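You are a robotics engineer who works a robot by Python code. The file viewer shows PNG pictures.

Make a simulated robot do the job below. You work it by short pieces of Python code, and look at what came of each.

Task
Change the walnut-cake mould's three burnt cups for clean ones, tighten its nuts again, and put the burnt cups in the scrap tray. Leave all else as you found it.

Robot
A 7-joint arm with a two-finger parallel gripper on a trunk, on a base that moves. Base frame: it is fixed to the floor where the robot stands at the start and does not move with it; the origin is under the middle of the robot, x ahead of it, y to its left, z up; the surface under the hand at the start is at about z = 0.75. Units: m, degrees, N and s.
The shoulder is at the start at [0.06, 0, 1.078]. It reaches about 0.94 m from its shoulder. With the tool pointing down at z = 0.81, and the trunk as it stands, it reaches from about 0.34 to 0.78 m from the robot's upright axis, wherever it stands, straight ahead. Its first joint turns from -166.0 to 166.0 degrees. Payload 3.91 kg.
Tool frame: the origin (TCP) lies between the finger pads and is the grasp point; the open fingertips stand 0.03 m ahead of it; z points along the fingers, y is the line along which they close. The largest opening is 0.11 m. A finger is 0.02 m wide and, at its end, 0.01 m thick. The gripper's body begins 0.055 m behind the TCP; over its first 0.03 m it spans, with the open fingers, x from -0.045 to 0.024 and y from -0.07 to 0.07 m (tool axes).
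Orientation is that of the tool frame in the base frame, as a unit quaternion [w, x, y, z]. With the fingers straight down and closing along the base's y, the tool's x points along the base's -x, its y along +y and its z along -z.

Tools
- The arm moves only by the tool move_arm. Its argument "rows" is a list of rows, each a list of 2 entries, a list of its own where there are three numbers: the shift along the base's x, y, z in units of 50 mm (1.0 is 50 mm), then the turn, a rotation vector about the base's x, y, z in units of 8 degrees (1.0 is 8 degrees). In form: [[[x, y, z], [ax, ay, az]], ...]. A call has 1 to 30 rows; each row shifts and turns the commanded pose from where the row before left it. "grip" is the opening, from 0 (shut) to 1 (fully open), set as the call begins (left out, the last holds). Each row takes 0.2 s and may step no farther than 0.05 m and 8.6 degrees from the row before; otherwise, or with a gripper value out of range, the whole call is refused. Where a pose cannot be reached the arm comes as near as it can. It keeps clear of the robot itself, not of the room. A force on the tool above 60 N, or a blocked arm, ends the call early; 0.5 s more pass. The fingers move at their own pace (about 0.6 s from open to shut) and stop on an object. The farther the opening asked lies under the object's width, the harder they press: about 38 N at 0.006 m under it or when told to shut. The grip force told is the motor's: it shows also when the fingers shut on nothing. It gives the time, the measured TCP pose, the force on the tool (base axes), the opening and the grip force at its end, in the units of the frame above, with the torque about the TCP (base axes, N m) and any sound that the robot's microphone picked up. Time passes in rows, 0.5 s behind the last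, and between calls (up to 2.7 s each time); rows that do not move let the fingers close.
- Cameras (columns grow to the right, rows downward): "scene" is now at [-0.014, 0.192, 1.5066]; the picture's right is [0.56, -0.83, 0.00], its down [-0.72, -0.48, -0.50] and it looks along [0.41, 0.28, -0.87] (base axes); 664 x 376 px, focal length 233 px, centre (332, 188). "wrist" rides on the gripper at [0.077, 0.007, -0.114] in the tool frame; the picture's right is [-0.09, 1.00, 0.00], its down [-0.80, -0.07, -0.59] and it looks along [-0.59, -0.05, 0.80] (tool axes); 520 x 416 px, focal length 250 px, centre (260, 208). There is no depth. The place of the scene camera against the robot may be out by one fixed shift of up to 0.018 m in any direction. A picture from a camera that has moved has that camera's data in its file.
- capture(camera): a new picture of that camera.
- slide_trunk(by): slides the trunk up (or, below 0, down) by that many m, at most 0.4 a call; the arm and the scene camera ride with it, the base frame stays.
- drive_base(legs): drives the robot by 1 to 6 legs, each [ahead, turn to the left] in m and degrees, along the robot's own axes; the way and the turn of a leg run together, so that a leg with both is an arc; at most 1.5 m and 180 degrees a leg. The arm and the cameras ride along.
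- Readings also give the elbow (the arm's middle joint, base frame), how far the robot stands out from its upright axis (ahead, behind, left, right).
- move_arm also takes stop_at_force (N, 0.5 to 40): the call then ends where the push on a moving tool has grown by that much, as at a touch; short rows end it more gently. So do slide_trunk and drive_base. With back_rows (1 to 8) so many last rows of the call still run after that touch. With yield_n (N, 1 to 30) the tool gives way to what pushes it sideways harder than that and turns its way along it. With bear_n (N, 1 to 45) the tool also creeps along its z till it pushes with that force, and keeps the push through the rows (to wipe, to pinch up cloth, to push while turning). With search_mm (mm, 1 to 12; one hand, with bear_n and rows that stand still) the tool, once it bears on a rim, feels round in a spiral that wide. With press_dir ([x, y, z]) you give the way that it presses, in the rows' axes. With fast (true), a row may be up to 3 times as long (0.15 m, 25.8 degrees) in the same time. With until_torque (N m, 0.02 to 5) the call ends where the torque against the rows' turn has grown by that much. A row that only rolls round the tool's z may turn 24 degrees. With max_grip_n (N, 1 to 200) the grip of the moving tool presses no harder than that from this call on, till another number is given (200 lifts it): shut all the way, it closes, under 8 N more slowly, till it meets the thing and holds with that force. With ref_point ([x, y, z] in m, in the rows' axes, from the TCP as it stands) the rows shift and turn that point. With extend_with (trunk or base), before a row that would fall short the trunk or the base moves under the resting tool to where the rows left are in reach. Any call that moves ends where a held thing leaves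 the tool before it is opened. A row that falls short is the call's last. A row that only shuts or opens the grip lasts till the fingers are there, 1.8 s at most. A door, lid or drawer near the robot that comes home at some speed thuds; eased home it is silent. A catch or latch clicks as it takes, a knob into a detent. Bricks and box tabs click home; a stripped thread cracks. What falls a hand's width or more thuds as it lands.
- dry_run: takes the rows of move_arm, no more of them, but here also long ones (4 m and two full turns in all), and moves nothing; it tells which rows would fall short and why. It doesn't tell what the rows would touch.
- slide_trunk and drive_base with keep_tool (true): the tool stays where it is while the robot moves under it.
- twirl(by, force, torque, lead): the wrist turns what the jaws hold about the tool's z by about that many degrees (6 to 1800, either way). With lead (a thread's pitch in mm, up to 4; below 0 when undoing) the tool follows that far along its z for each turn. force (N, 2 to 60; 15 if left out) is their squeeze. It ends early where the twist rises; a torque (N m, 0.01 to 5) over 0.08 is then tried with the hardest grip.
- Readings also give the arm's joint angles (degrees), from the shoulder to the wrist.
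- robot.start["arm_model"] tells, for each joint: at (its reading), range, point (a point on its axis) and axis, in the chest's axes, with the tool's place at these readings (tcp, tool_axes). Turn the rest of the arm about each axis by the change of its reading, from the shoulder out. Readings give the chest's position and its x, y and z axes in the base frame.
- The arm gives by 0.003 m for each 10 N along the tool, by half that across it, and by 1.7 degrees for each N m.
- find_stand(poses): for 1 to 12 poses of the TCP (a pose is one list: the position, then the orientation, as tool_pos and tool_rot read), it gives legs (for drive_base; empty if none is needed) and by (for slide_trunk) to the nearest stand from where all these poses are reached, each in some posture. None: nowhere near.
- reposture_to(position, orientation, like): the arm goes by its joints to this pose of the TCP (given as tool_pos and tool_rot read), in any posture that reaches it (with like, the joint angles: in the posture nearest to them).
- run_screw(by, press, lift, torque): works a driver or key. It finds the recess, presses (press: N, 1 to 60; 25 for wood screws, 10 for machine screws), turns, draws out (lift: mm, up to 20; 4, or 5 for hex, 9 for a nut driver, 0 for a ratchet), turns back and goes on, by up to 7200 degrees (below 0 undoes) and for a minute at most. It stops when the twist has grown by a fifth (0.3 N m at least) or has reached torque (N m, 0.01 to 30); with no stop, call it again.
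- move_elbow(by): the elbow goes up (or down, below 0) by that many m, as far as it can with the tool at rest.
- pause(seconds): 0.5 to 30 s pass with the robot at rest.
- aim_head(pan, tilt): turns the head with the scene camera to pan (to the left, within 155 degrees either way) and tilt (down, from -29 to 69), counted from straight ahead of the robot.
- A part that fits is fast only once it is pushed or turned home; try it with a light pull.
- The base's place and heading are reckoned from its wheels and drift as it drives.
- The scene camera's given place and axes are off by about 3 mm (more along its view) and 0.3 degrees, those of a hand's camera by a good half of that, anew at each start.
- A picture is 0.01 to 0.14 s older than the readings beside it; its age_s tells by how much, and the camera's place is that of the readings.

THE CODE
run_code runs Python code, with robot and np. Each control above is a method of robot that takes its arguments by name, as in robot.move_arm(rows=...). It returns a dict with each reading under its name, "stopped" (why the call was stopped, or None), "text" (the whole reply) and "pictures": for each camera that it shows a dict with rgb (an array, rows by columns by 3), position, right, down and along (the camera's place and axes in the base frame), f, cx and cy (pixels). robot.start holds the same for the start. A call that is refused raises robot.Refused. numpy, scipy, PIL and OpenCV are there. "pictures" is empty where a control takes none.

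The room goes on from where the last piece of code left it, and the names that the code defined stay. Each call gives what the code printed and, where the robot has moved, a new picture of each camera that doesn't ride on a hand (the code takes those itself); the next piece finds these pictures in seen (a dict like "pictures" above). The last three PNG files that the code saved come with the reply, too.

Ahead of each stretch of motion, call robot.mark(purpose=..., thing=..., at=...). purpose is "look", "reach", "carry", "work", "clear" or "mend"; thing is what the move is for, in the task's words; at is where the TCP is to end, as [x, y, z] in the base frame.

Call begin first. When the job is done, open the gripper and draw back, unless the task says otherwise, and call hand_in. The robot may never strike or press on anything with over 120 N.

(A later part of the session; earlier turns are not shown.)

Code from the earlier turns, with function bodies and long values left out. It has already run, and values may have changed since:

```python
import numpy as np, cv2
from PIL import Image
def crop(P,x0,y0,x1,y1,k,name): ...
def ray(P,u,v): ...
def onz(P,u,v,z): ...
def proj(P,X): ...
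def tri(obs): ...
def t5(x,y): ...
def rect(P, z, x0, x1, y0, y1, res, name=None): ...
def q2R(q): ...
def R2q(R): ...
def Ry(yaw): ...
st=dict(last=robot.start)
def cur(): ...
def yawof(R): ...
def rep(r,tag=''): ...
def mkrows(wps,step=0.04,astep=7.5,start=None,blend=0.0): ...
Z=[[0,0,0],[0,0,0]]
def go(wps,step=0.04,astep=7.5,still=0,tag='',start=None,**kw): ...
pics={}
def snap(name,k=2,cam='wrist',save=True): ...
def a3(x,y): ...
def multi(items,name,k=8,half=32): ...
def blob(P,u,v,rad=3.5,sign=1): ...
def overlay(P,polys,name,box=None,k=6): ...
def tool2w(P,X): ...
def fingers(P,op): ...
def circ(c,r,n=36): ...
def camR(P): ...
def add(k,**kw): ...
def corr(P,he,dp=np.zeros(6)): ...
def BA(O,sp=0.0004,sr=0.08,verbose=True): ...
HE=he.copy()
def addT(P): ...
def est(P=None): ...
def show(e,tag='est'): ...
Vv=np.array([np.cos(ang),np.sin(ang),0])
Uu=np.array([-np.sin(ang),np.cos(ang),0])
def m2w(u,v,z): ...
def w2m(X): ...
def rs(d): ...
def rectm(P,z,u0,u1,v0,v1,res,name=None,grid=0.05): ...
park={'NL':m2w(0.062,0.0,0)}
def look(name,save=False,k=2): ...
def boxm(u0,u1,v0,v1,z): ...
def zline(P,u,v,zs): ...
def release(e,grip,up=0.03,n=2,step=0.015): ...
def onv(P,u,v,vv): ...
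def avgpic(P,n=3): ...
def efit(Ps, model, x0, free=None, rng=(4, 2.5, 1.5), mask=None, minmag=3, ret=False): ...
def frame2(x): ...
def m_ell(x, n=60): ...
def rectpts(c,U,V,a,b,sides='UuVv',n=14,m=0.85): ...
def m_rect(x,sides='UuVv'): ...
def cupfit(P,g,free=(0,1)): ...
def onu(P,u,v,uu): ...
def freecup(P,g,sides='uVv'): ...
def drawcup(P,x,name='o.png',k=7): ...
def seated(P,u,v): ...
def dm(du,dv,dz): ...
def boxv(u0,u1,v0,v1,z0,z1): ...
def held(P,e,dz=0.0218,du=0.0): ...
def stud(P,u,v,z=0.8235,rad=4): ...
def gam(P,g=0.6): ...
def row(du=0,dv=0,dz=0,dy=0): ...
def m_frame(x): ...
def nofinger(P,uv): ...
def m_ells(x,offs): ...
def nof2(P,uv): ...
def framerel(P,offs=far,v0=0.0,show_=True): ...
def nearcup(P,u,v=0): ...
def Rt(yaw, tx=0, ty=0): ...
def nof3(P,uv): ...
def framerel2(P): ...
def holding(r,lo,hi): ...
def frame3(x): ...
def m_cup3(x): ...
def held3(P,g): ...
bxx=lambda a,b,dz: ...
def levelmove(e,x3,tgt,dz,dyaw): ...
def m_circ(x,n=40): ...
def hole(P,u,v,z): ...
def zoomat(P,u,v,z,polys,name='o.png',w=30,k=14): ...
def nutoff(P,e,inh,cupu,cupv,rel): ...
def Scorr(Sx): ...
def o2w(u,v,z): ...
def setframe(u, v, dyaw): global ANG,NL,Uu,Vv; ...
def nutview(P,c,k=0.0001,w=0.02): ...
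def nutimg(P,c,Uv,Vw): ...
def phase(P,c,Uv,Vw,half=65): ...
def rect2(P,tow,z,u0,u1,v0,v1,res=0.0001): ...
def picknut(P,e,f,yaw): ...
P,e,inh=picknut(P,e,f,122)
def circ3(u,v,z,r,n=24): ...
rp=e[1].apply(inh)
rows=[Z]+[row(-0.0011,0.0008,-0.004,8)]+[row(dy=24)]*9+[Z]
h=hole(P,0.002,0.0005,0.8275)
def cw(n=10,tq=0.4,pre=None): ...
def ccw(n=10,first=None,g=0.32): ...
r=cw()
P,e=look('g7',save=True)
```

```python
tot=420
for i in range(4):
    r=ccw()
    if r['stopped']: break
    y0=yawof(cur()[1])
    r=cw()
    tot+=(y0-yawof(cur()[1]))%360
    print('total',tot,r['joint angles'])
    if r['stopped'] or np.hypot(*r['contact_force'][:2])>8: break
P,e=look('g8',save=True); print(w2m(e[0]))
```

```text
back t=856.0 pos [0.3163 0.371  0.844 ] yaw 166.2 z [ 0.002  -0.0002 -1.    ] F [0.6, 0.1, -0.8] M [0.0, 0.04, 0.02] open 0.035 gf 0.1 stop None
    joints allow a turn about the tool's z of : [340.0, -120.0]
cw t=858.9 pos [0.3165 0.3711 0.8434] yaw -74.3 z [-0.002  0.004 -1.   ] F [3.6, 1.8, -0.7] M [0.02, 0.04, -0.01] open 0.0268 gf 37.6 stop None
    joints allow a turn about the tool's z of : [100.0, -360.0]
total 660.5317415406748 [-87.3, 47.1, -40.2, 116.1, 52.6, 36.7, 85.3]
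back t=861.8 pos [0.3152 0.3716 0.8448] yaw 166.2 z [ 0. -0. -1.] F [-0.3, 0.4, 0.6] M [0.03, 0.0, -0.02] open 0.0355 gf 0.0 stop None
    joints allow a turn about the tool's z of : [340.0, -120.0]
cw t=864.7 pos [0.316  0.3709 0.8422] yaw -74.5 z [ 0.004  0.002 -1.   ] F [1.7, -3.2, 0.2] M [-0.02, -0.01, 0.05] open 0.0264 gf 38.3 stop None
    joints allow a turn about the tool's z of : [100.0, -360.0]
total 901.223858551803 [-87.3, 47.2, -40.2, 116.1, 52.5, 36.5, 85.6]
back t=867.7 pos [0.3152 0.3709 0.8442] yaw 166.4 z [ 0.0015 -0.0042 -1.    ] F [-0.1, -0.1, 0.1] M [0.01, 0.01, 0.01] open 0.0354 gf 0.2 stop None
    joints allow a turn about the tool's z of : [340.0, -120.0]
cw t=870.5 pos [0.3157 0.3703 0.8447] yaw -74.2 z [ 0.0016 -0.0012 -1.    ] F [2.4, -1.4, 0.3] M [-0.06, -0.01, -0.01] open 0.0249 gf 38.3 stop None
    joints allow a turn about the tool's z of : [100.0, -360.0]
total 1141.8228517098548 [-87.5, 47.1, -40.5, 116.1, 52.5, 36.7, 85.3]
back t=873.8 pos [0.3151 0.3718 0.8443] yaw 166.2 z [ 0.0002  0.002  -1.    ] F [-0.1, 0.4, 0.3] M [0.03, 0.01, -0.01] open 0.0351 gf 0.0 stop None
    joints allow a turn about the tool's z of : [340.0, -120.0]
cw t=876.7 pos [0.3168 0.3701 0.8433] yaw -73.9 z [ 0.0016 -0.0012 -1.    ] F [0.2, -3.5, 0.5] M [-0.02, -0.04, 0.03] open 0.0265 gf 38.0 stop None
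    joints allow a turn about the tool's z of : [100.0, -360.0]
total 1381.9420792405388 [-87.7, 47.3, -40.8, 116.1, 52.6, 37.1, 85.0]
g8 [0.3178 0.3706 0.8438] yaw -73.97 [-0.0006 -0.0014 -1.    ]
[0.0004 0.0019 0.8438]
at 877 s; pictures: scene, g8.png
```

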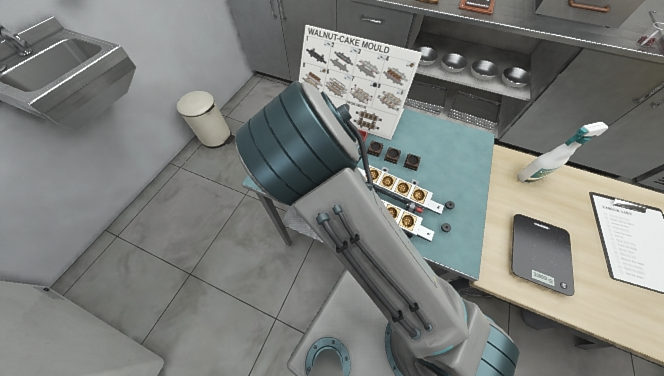

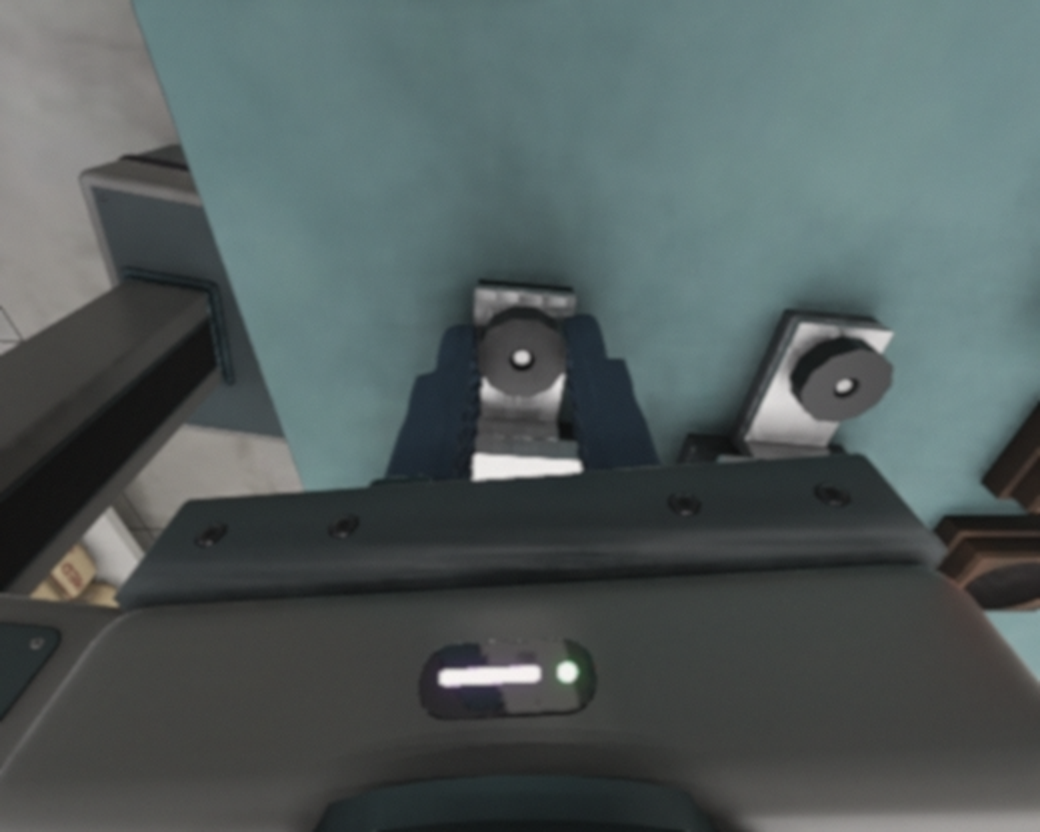

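```python
r=ccw()
y0=yawof(cur()[1])
r=rep(robot.move_arm(rows=[Z]+[row(dy=-10)]*24,grip=0.0,max_grip_n=200,until_torque=0.45,stop_at_force=12),'cw')
print((y0-yawof(cur()[1]))%360)
P,e=look('g9',save=True); print(w2m(e[0]))
```

```text
back t=879.6 pos [0.3145 0.3719 0.8438] yaw 166.6 z [ 0.0037 -0.0025 -1.    ] F [0.3, -1.0, 0.0] M [0.0, -0.02, 0.01] open 0.0357 gf 0.0 stop None
    joints allow a turn about the tool's z of : [340.0, -120.0]
cw t=885.7 pos [0.3157 0.3716 0.844 ] yaw -15.6 z [ 0.0023  0.0017 -1.    ] F [-0.3, -0.9, -0.5] M [0.02, -0.04, -0.14] open 0.0267 gf 38.1 stop stopped in row 20: the torque grew by the amount asked; the commanded pose is now the measured one
    joints allow a turn about the tool's z of : [160.0, -300.0]
    stopped in row 20 : the torque grew by the amount asked; the commanded pose is now the measured one
182.18889523041858
g9 [0.3175 0.3718 0.8445] yaw -15.78 [ 0.0016 -0.0007 -1.    ]
[0.0017 0.0017 0.8445]
at 886 s; pictures: scene, g9.png
```

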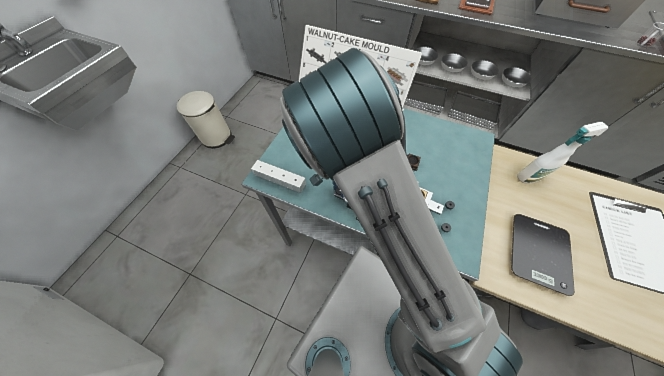

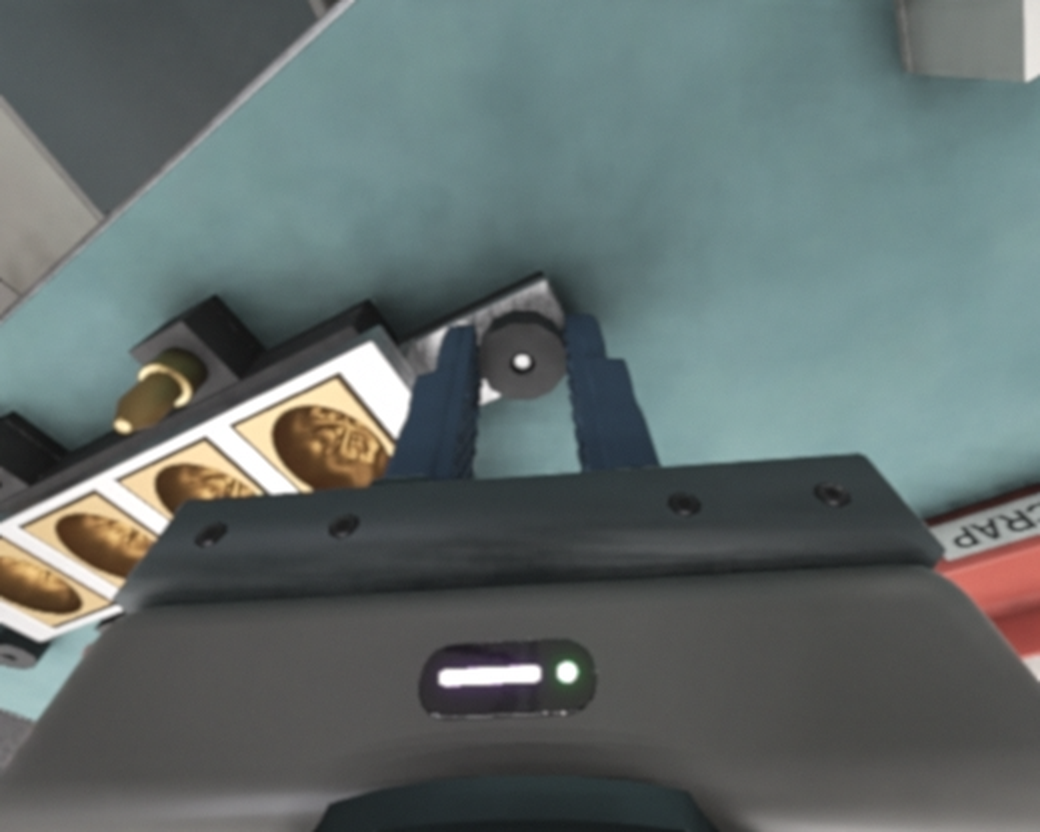

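```python
avgpic(P); ph0=phase(P,m2w(0.0015,0.001,0.8235),Uu,Vv,half=50); print('phase',ph0)
r=rep(robot.move_arm(rows=[row(dy=-3)]*10,until_torque=0.62,stop_at_force=12),'cw')
P,e=look('g10',save=True); avgpic(P); print(w2m(e[0])); print('phase',phase(P,m2w(0.0015,0.001,0.8235),Uu,Vv,half=50))
```

```text
phase (np.float64(18.0), np.float64(0.22))
cw t=888.5 pos [0.3168 0.3702 0.8438] yaw -45.3 z [ 0.0037 -0.0015 -1.    ] F [2.0, 0.6, 0.1] M [0.04, 0.02, -0.03] open 0.0252 gf 37.8 stop None
    joints allow a turn about the tool's z of : [130.0, -330.0]
g10 [0.318  0.3707 0.8446] yaw -45.29 [ 0.0027 -0.0036 -1.    ]
[0.0005 0.0021 0.8446]
phase (np.float64(18.0), np.float64(0.24))
at 888 s; pictures: scene, g10.png
```

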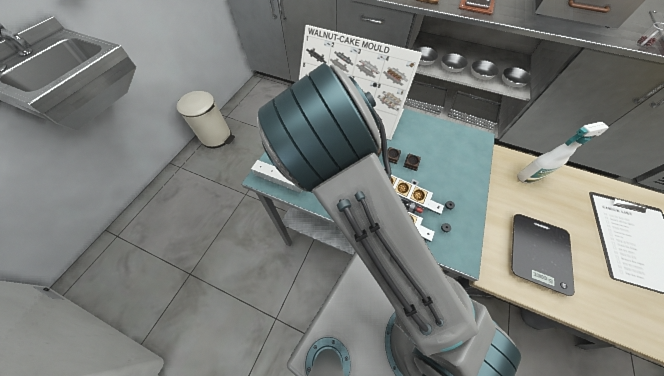

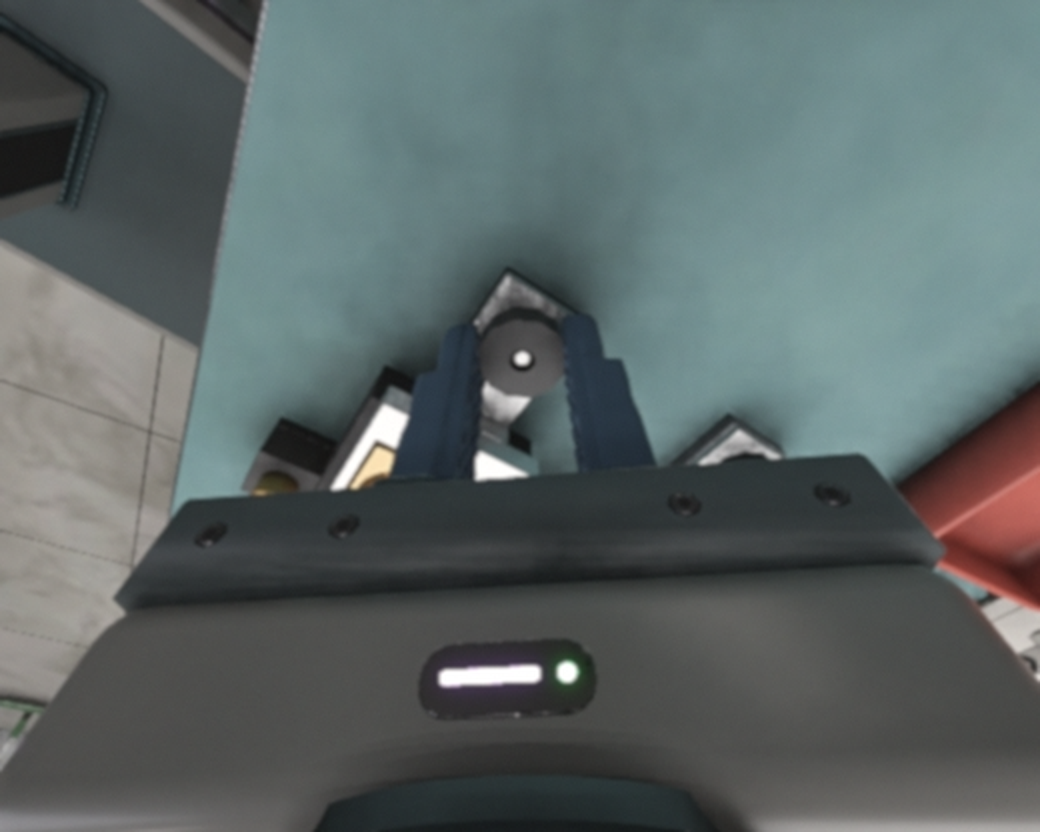

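```python
ims=[]
for k in ['g8','g9','g10']:
    a=pics[k]['rgb'][145:210,228:295].astype(float)
    a=np.clip((a/140)**0.7*255,0,255).astype(np.uint8)
    ims.append(np.array(Image.fromarray(a).resize((67*8,65*8),Image.BICUBIC)))
Image.fromarray(np.hstack(ims)).save('o.png')
r=robot.pause(seconds=0.5) if False else None
for k in ['g7','g8','g9','g10']:
    print(k,[phase(pics[k],m2w(0.0015,0.001,0.8235),Uu,Vv,half=h_) for h_ in (35,45,55)], yawof(est(pics[k])[1]))
```

```text
g7 [(np.float64(19.5), np.float64(0.08)), (np.float64(24.1), np.float64(0.03)), (np.float64(1.2), np.float64(0.02))] -74.12878816820023
g8 [(np.float64(16.5), np.float64(0.23)), (np.float64(16.8), np.float64(0.19)), (np.float64(15.9), np.float64(0.18))] -73.96965247416202
g9 [(np.float64(18.8), np.float64(0.2)), (np.float64(18.5), np.float64(0.21)), (np.float64(18.1), np.float64(0.2))] -15.778568715105699
g10 [(np.float64(15.6), np.float64(0.28)), (np.float64(17.9), np.float64(0.23)), (np.float64(17.6), np.float64(0.2))] -45.29092205619585
at 888 s; pictures: o.png
```

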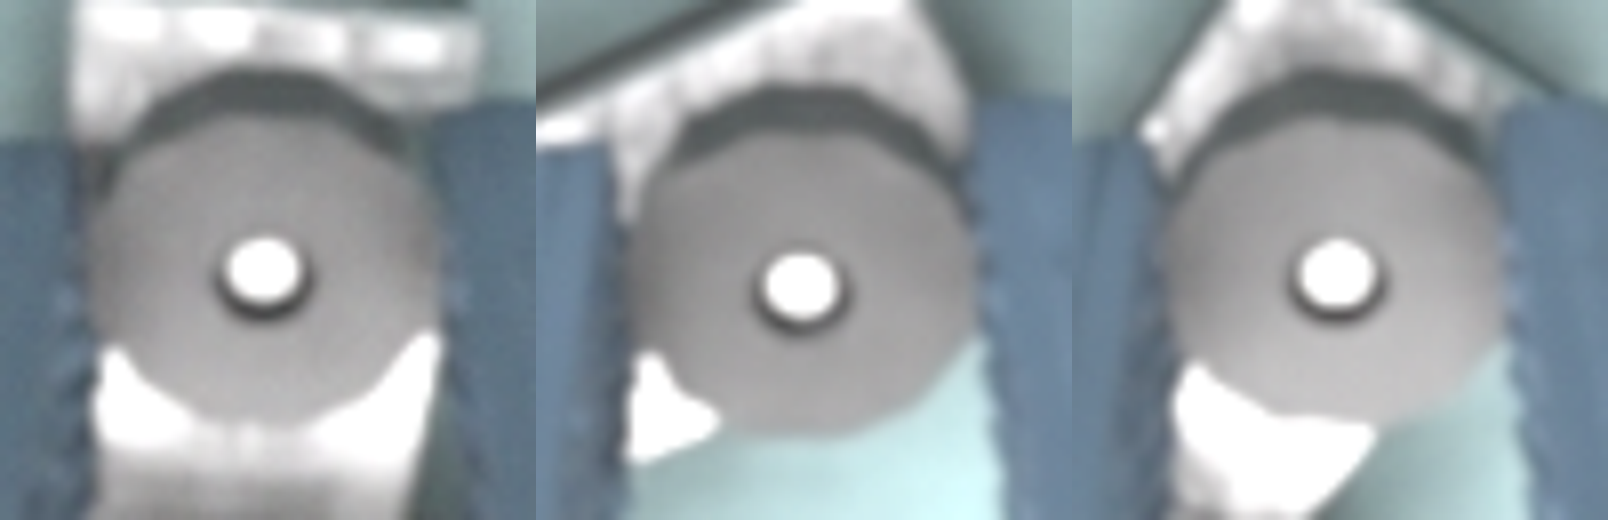

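```python
r=rep(robot.move_arm(rows=[row(dy=-1.5)]*6+[Z]*2,until_torque=0.48,stop_at_force=12),'cw')
P,e=look('g11',save=False); avgpic(P); print(w2m(e[0])); print('phase',phase(P,m2w(0.0015,0.001,0.8235),Uu,Vv,half=50))
```

```text
cw t=890.6 pos [0.3163 0.3707 0.8438] yaw -51.0 z [ 0.0064 -0.0052 -1.    ] F [-0.9, 0.1, 0.7] M [-0.03, 0.1, -0.1] open 0.0253 gf 38.5 stop stopped in row 5: the torque grew by the amount asked; the commanded pose is now the measured one
    joints allow a turn about the tool's z of : [120.0, -330.0]
    stopped in row 5 : the torque grew by the amount asked; the commanded pose is now the measured one
g11 [0.317  0.3712 0.8438] yaw -51.08 [ 0.0039 -0.0051 -1.    ]
[0.0011 0.0011 0.8438]
phase (np.float64(14.8), np.float64(0.15))
at 891 s; pictures: scene
```

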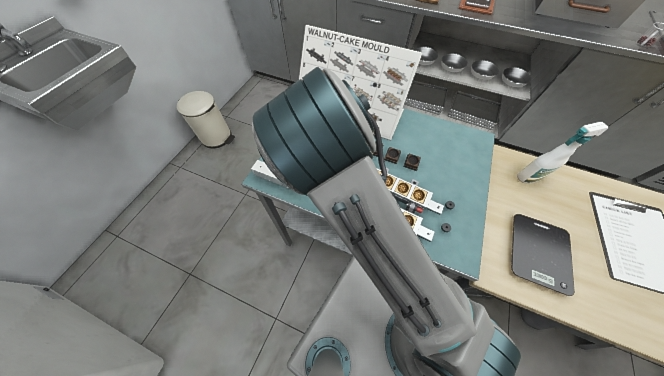

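```python
r=rep(robot.move_arm(rows=[row(dy=-2)]*3+[Z]*3,stop_at_force=12),'cw')
P,e=look('g12',save=False); avgpic(P); print(w2m(e[0])); print('phase',[phase(P,m2w(0.0015,0.001,0.8235),Uu,Vv,half=h_) for h_ in (40,50,60)])
print('phase g11',[phase(pics['g11'],m2w(0.0015,0.001,0.8235),Uu,Vv,half=h_) for h_ in (40,50,60)])
ims=[]
for k in ['g10','g11','g12']:
    a=pics[k]['rgb'][145:210,228:295].astype(float)
    a=np.clip((a/140)**0.7*255,0,255).astype(np.uint8)
    ims.append(np.array(Image.fromarray(a).resize((67*8,65*8),Image.BICUBIC)))
Image.fromarray(np.hstack(ims)).save('o.png')
```

```text
cw t=892.0 pos [0.3161 0.3715 0.8457] yaw -56.2 z [ 0.0061 -0.0055 -1.    ] F [-0.3, -1.2, 0.7] M [-0.04, 0.11, 0.3] open 0.0253 gf 37.9 stop None
    mean force : [0.24, -1.53, 0.27]
    joints allow a turn about the tool's z of : [120.0, -340.0]
g12 [0.3158 0.3714 0.845 ] yaw -56.31 [ 0.0028 -0.0075 -1.    ]
[0.0014 0.     0.845 ]
phase [(np.float64(6.6), np.float64(0.13)), (np.float64(5.7), np.float64(0.08)), (np.float64(23.8), np.float64(0.03))]
phase g11 [(np.float64(14.4), np.float64(0.18)), (np.float64(14.8), np.float64(0.15)), (np.float64(15.8), np.float64(0.1))]
at 892 s; pictures: scene, o.png
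```

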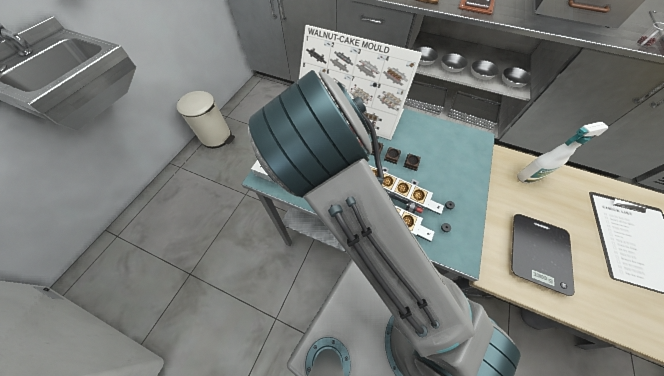

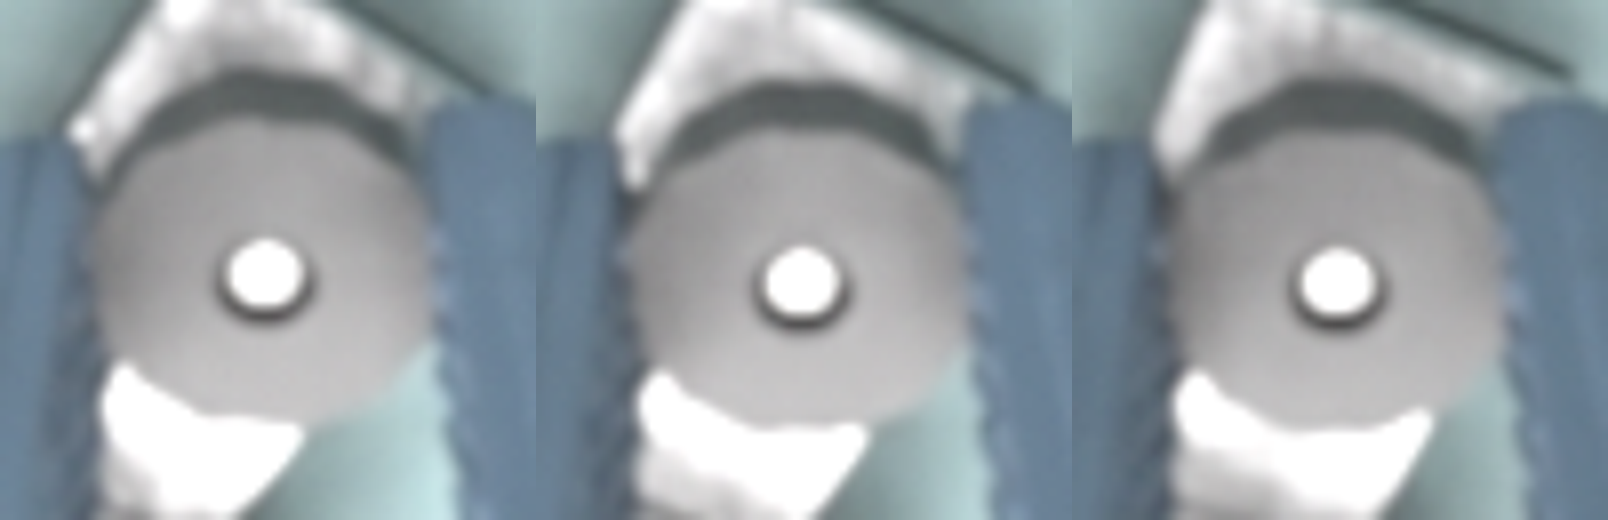

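```python
r=rep(robot.move_arm(rows=[row(dy=-2.5)]*6+[Z]*2,stop_at_force=12),'cw')
P,e=look('g13',save=True); avgpic(P); print(w2m(e[0])); print('phase',[phase(P,m2w(0.0015,0.001,0.8235),Uu,Vv,half=h_) for h_ in (30,40,50,60)])
def nutstrip(keys):
    ims=[]
    for k in keys:
        a=pics[k]['rgb'][145:210,228:295].astype(float)
        a=np.clip((a/140)**0.7*255,0,255).astype(np.uint8)
        ims.append(np.array(Image.fromarray(a).resize((67*8,65*8),Image.BICUBIC)))
    Image.fromarray(np.hstack(ims)).save('o.png')
nutstrip(['g8','g12','g13'])
for k in ['g8','g13']: print(k,'FL stud',stud(pics[k],0.001,0.105))
```

```text
cw t=893.8 pos [0.3162 0.3716 0.8457] yaw -71.0 z [ 0.0014 -0.0084 -1.    ] F [0.0, -2.1, -0.3] M [0.0, 0.06, 0.36] open 0.0253 gf 38.1 stop None
    mean force : [0.52, -0.77, 0.22]
    joints allow a turn about the tool's z of : [100.0, -350.0]
g13 [0.3159 0.3716 0.8448] yaw -70.96 [-0.0008 -0.0083 -1.    ]
[0.0016 0.0002 0.8448]
phase [(np.float64(22.3), np.float64(0.18)), (np.float64(21.8), np.float64(0.21)), (np.float64(22.2), np.float64(0.18)), (np.float64(24.2), np.float64(0.07))]
g8 FL stud [0.0015 0.1054 0.8235]
g13 FL stud [0.001  0.1044 0.8235]
at 894 s; pictures: scene, g13.png, o.png
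```

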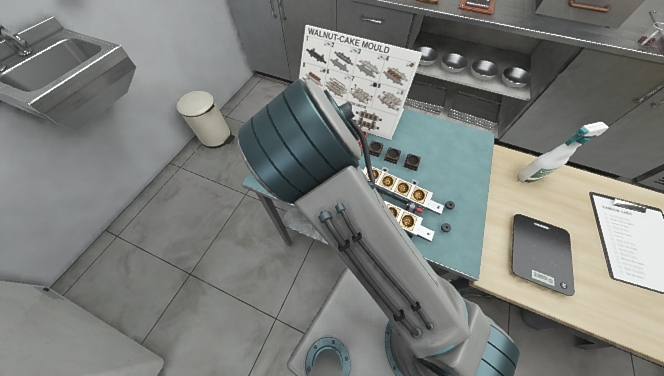

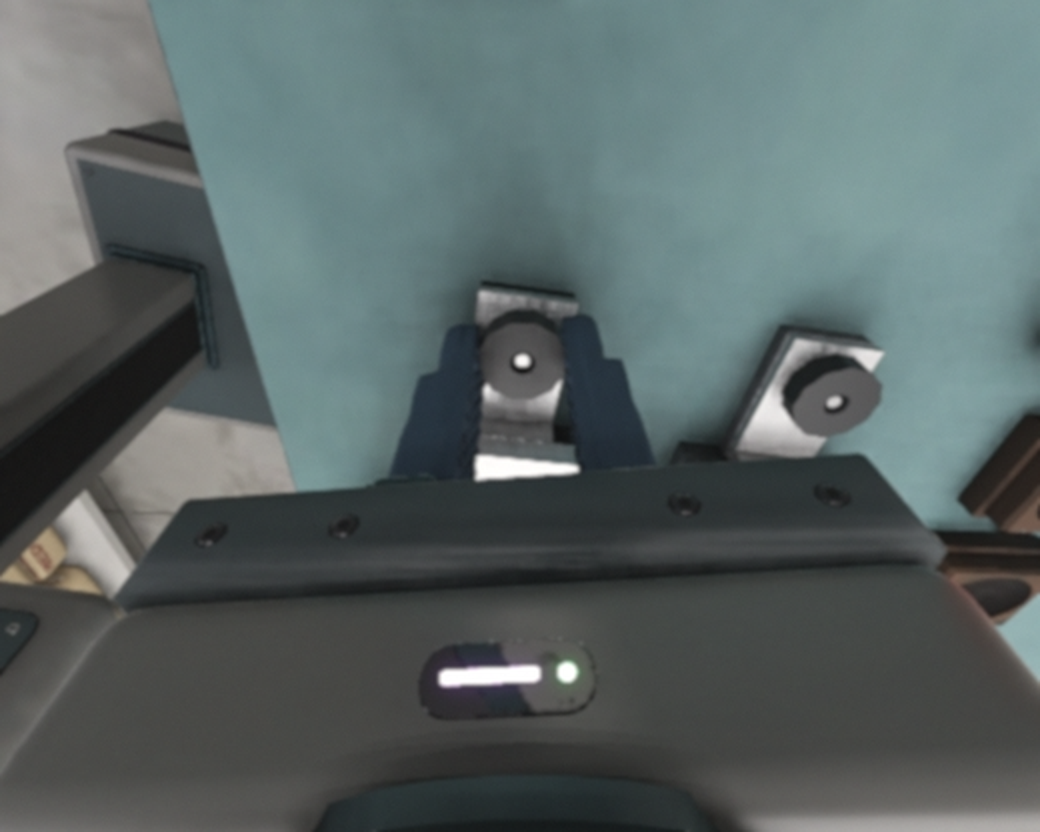

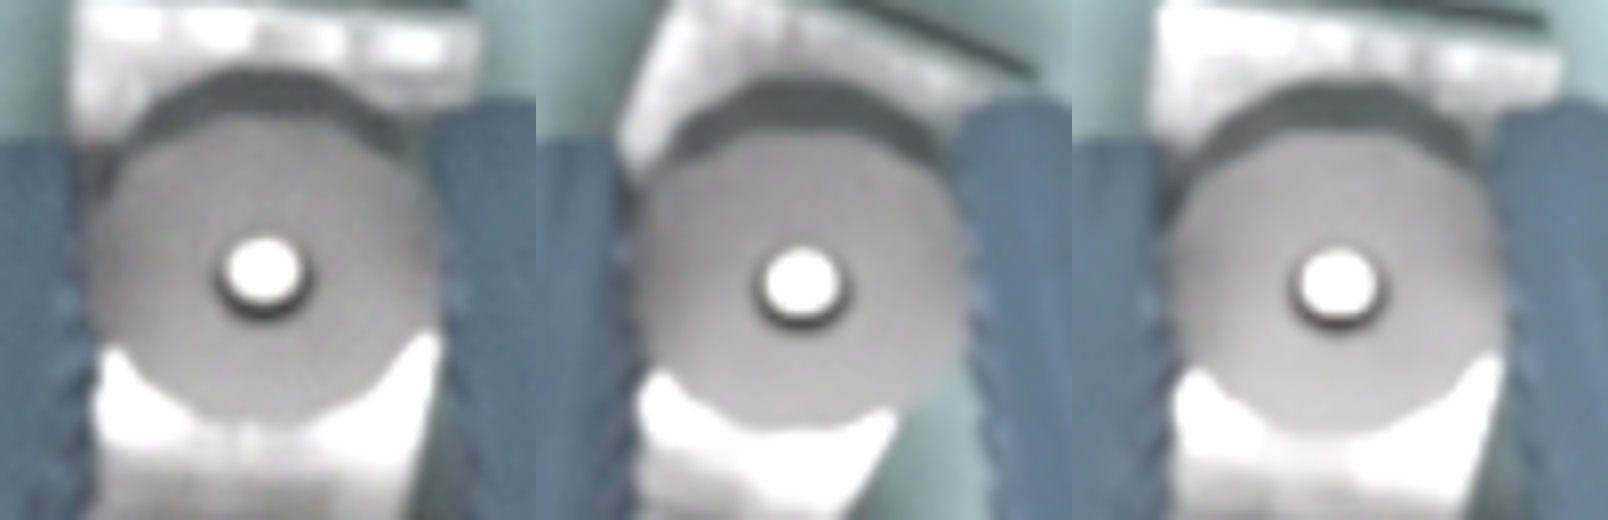

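```python
r=rep(robot.move_arm(rows=[row(dy=-3)]*7+[Z]*1,stop_at_force=12),'cw')
print(r['joint angles'])
P,e=look('g14',save=False); avgpic(P); print(w2m(e[0])); print('phase',[phase(P,m2w(0.0015,0.001,0.8235),Uu,Vv,half=h_) for h_ in (30,40,50,60)])
nutstrip(['g12','g13','g14'])
```

```text
cw t=895.6 pos [0.3162 0.3714 0.8457] yaw -91.5 z [-0.0044 -0.0098 -0.9999] F [-0.6, -0.9, -1.3] M [0.0, 0.02, 0.61] open 0.0254 gf 37.9 stop None
    joints allow a turn about the tool's z of : [80.0, -360.0]
[-89.6, 48.7, -43.4, 115.6, 54.5, 39.2, 101.5]
g14 [0.3169 0.3712 0.8447] yaw -91.56 [-0.0034 -0.0088 -1.    ]
[0.0011 0.0011 0.8447]
phase [(np.float64(4.0), np.float64(0.24)), (np.float64(3.5), np.float64(0.23)), (np.float64(2.9), np.float64(0.24)), (np.float64(1.0), np.float64(0.25))]
at 896 s; pictures: scene, o.png
```

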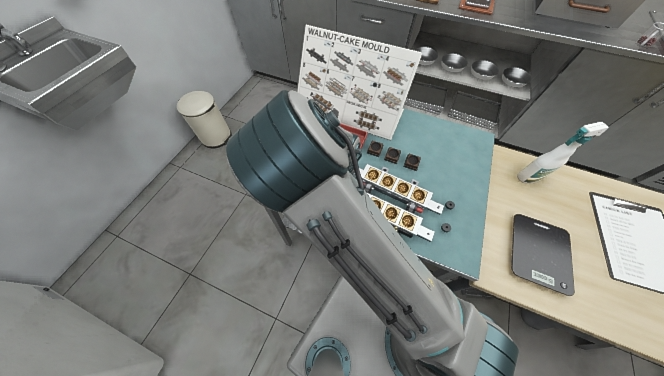

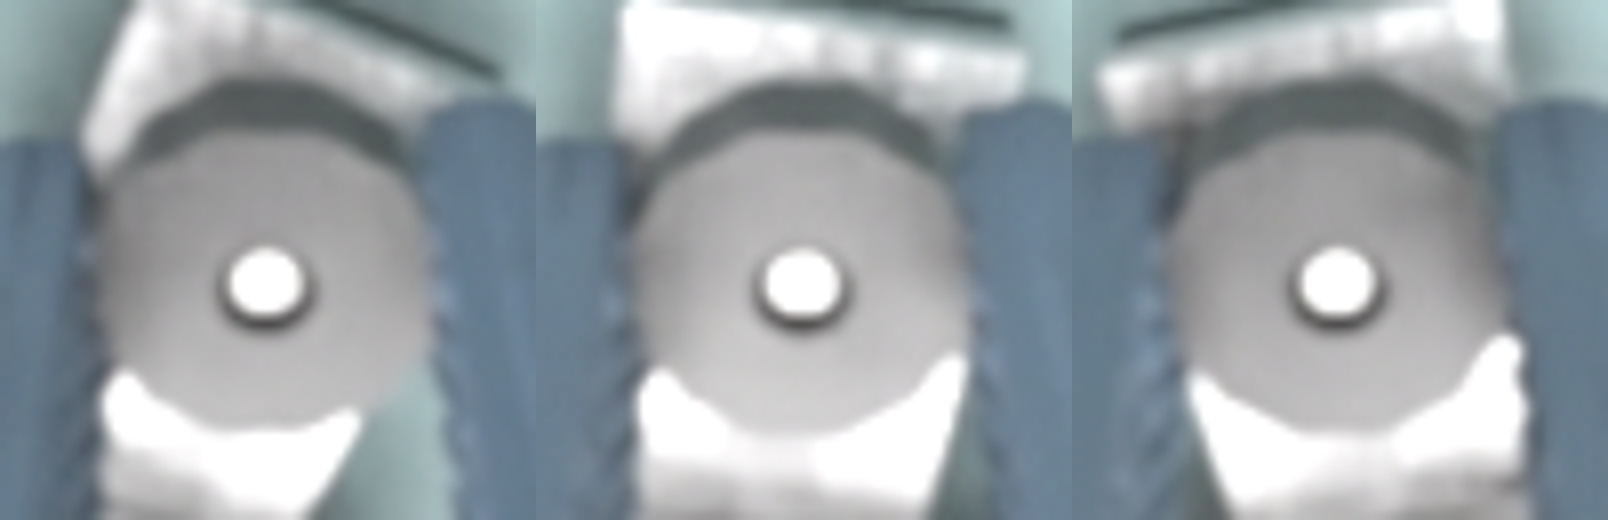

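```python
print(st['last']['text'][:600])
pNR=park['NR'].copy(); print(w2m(pNR))
hov=np.r_[pNR[:2],0.872]
wps=[(e[0]+[0,0,0.03],None,0.015),(m2w(-0.02,0.012,0.905),-85,0.03),(m2w(-0.30,0.045,0.905),-25,0.047),(hov+[0,0.01,0.018],-17,0.03),(hov,-15,0.02)]
rows=[Z]+mkrows(wps,start=e)+[Z]
print(len(rows)); print(robot.dry_run(rows=rows)['text'])
```

```text
clock: 895.6
tool_pos: [0.3162, 0.3714, 0.8457]
tool_rot: [0.002, 0.716, 0.698, -0.005]
contact_force: [-0.6, -0.9, -1.3]
moment: [0.0, 0.02, 0.61]
opening: 0.0254
gripper_force: 37.9
joint angles: [-89.6, 48.7, -43.4, 115.6, 54.5, 39.2, 101.5]
elbow: [0.0871, 0.3045, 1.31]
joints allow a turn about the tool's z of: [80.0, -360.0]
trunk travel left (down, up): [-0.523, 0.087]
robot x, y, heading: [-0.0024, 0.0, 0.0]
stands out: [0.373, 0.25, 0.476, 0.258]
chest position: [-0.0001, 0.0009, 1.0779]
chest axes: [[1.0, 0.0, 0.0], [0.0, 1.0, -0.0004], [0.0, 0.0004, 1.0]]
head pan, tilt: [33.8, 60.3
[-0.3452  0.0479  0.8339]
18
every row is in reach
at 896 s; pictures: scene
```

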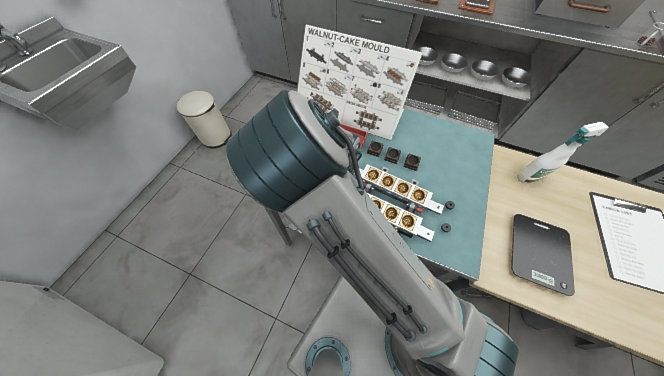

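```python
robot.mark(purpose='clear',thing='near left nut',at=(e[0]+[0,0,0.03]).tolist())
r=rep(robot.move_arm(rows=rows[:3],grip=0.38,stop_at_force=10),'up') if False else None
r=rep(robot.move_arm(rows=rows[:3],grip=0.38),'up')
robot.mark(purpose='reach',thing='near right nut',at=np.r_[pNR[:2],0.833].tolist())
r=rep(robot.move_arm(rows=rows[3:]),'over')
print(r['joint angles'],r['elbow'])
P,e=look('h0',save=True); avgpic(P); print(w2m(e[0]))
```

```text
up t=897.0 pos [0.3169 0.3713 0.8763] yaw -92.8 z [-0.003  -0.0084 -1.    ] F [0.6, 0.0, 0.4] M [-0.01, 0.01, -0.02] open 0.042 gf 0.0 stop None
    joints allow a turn about the tool's z of : [80.0, -360.0]
over t=900.3 pos [0.3938 0.0302 0.8729] yaw -16.2 z [-0.0009  0.0082 -1.    ] F [0.0, 0.3, -0.2] M [-0.02, -0.01, 0.0] open 0.042 gf 0.1 stop None
    joints allow a turn about the tool's z of : [220.0, -260.0]
[-28.3, 28.6, -26.0, 137.7, 38.7, 20.3, -15.5] [0.2527, 0.0873, 1.3955]
h0 [0.3947 0.032  0.873 ] yaw -16.30 [-0.0005  0.0074 -1.    ]
[-0.344   0.0464  0.873 ]
at 900 s; pictures: scene, h0.png
```

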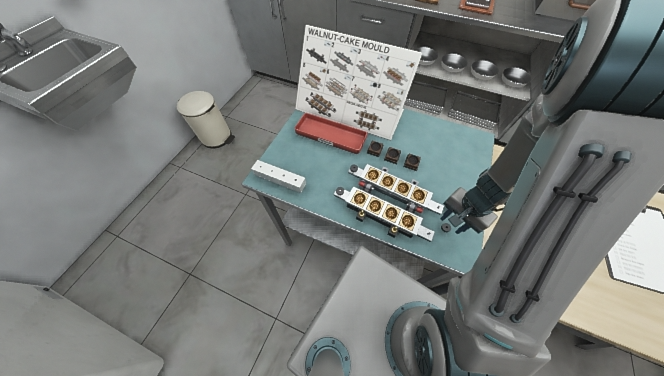

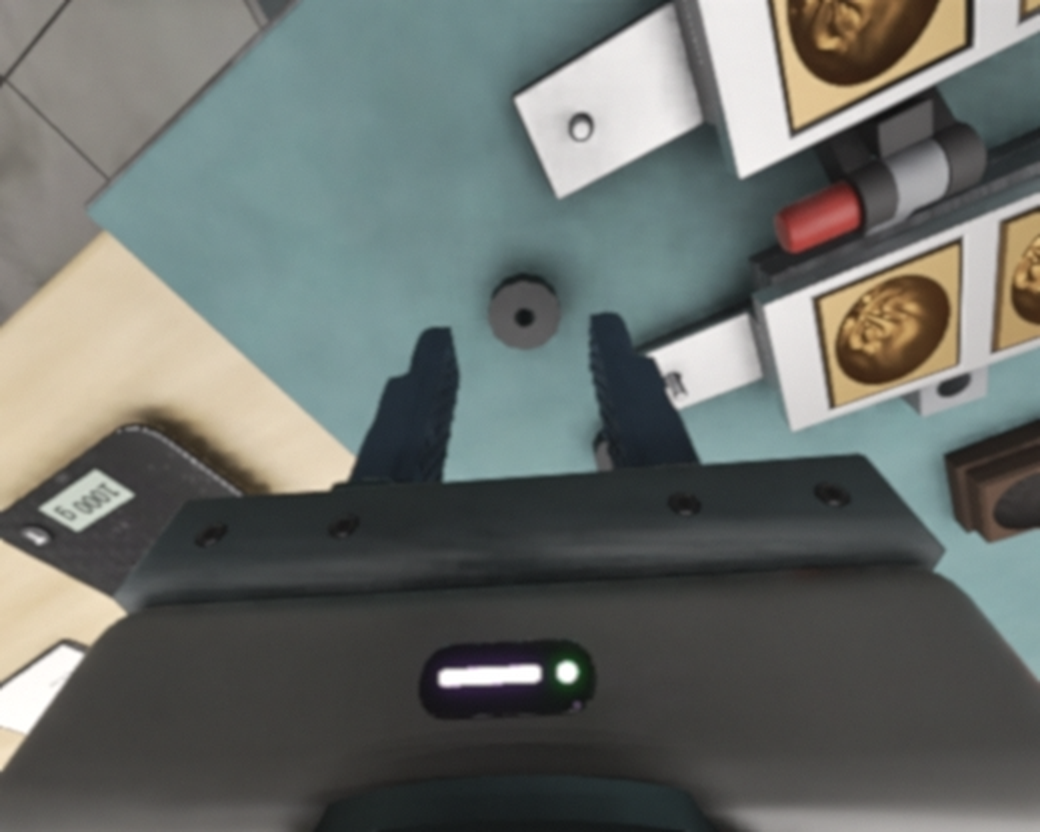

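```python
Pc=corr(P,HE)
f=hole(P,-0.345,0.048,0.812); print('nut',f)
print('NR stud',stud(P,-0.304,0.0), w2m(onz(Pc,581/2,129/2,0.8235)))
print('FR stud',w2m(onz(Pc,676/2,393/2,0.8235)))
cF=efit(Pc,m_ell,[-0.233,0.104,0.832,0,0.0183,0.0218],[0,1,2],rng=(6,3,1.5)); print('far cup',cF)
for nm,px in dict(tabA=(514,98),tabB=(559,197)).items(): print(nm,w2m(onz(Pc,px[0]/2,px[1]/2,0.8105)))
for nm,px in dict(frameNear=(739,177),frameFarA=(753,297),frameFarB=(791,430)).items(): print(nm,w2m(onz(Pc,px[0]/2,px[1]/2,0.834)))
crop(P,370,55,510,140,8,'o.png')
zoomat(P,-0.304,0,0.82,[circ3(-0.304,0,0.8235,0.002),circ3(-0.304,0,0.8105,0.004)],'o2.png',w=20,k=20)
zoomat(P,-0.304,0.104,0.82,[circ3(-0.304,0.104,0.8235,0.002),circ3(-0.304,0.104,0.8105,0.004)],'o3.png',w=20,k=20)
```

```text
nut (array([-0.3444,  0.0504,  0.812 ,  0.004 ]), np.float64(0.03133253316803658), 40)
NR stud [-0.3016  0.0011  0.8235] [-0.3014  0.0005  0.8235]
FR stud [-0.3034  0.1017  0.8235]
far cup (array([-0.2435,  0.0869,  0.8537,  0.    ,  0.0183,  0.0218]), np.float64(0.6839157909466103), 39)
tabA [-0.3154 -0.0142  0.8105]
tabB [-0.3149  0.0173  0.8105]
frameNear [-0.2667  0.0303  0.834 ]
frameFarA [-0.2706  0.0686  0.834 ]
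frameFarB [-0.2687  0.1315  0.834 ]
at 900 s; pictures: o.png, o2.png, o3.png
```

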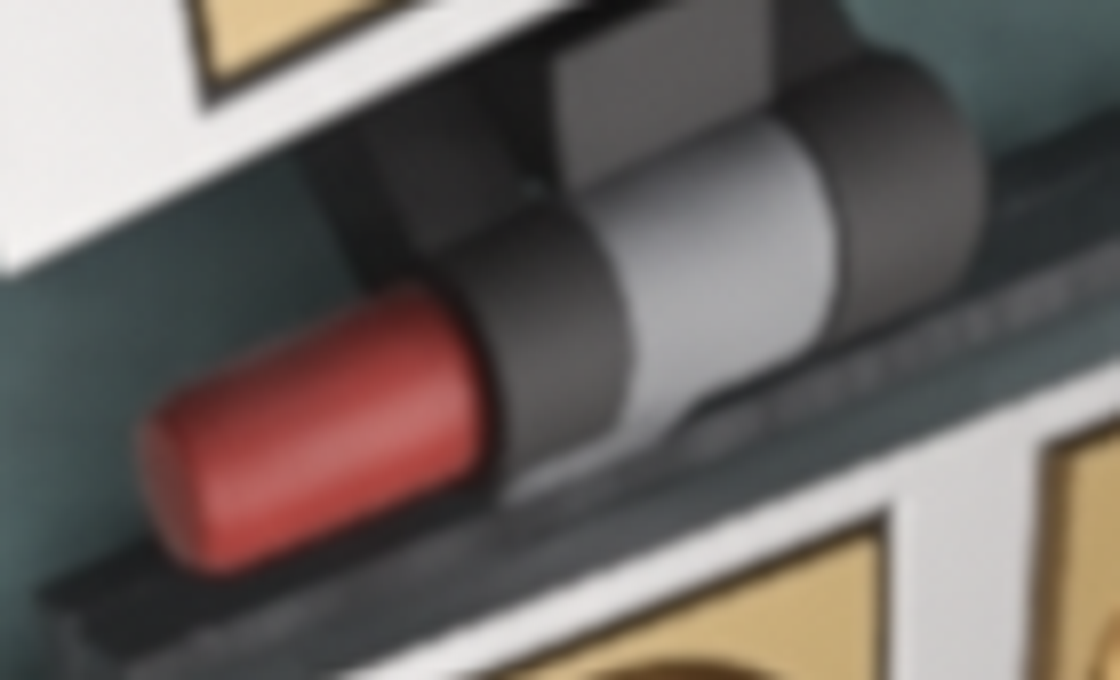

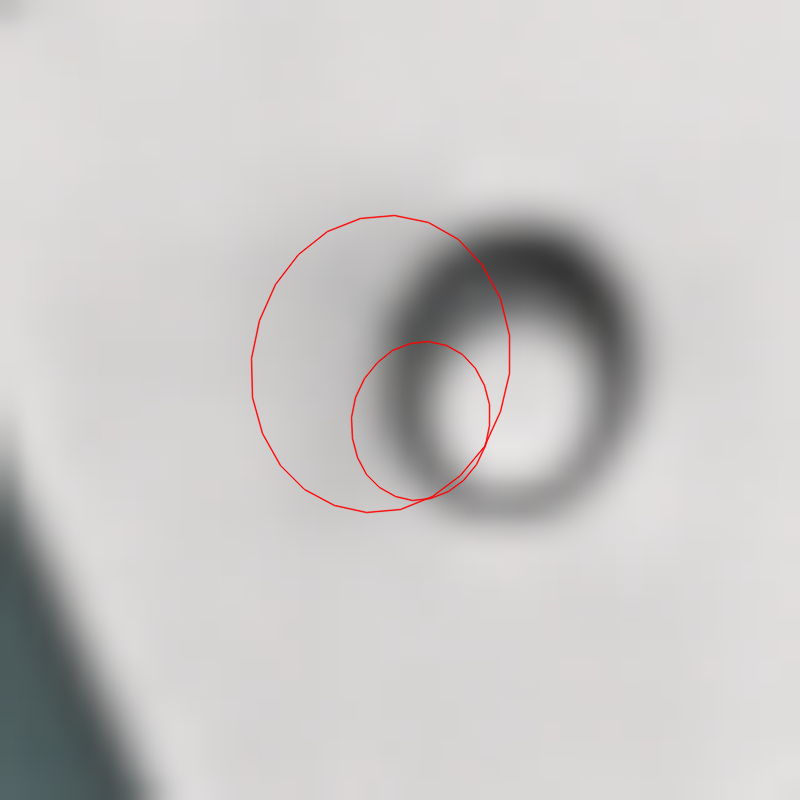

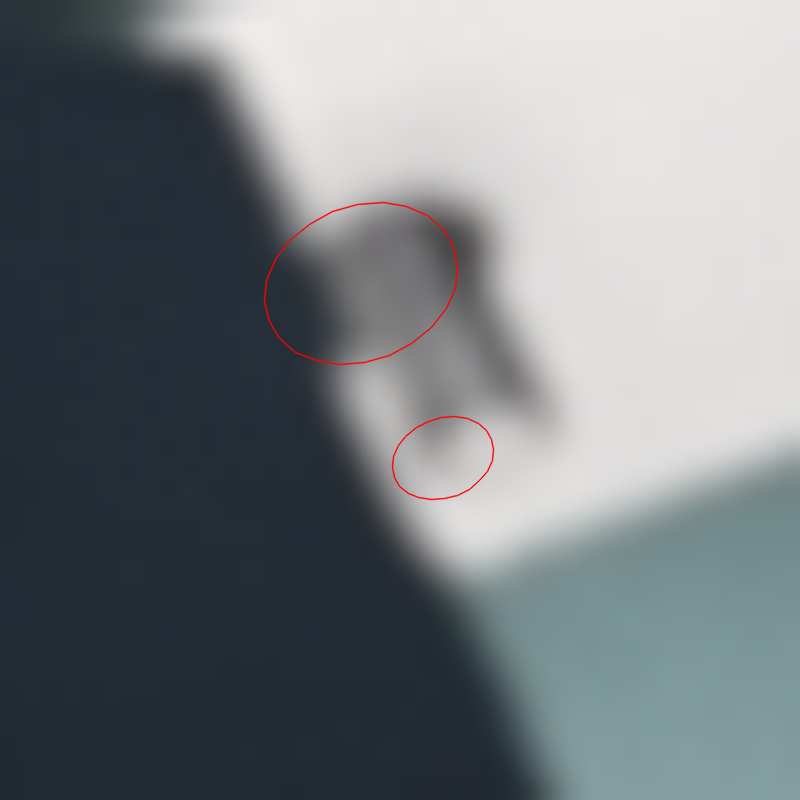

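```python
P,e,inh=picknut(P,e,f,-15); print(w2m(e[0])); crop(P,0,0,520,416,2,'pick.png')
```

```text
 t=902.3 pos [0.3992 0.0311 0.8342] yaw -14.8 z [-0.001  -0.0079 -1.    ] F [-0.2, -1.3, -0.2] M [0.0, 0.01, 0.0] open 0.042 gf 0.0 stop None
    joints allow a turn about the tool's z of : [220.0, -260.0]
 t=903.6 pos [0.3992 0.0313 0.8339] yaw -14.8 z [-0.001  -0.0079 -1.    ] F [0.6, 0.0, -0.3] M [0.0, 0.02, -0.01] open 0.0265 gf 18.8 stop None
    mean force : [-0.08, -0.15, 0.05]
    joints allow a turn about the tool's z of : [220.0, -260.0]
pick [0.4012 0.0314 0.8313] yaw -14.71 [-0.0026 -0.0079 -1.    ]
nut (array([-0.3444,  0.0499,  0.812 ,  0.004 ]), np.float64(0.11810852389888894), 40) in tool [ 0.003  -0.0002  0.0193]
[-0.3451  0.0529  0.8313]
at 904 s; pictures: scene, pick.png
```

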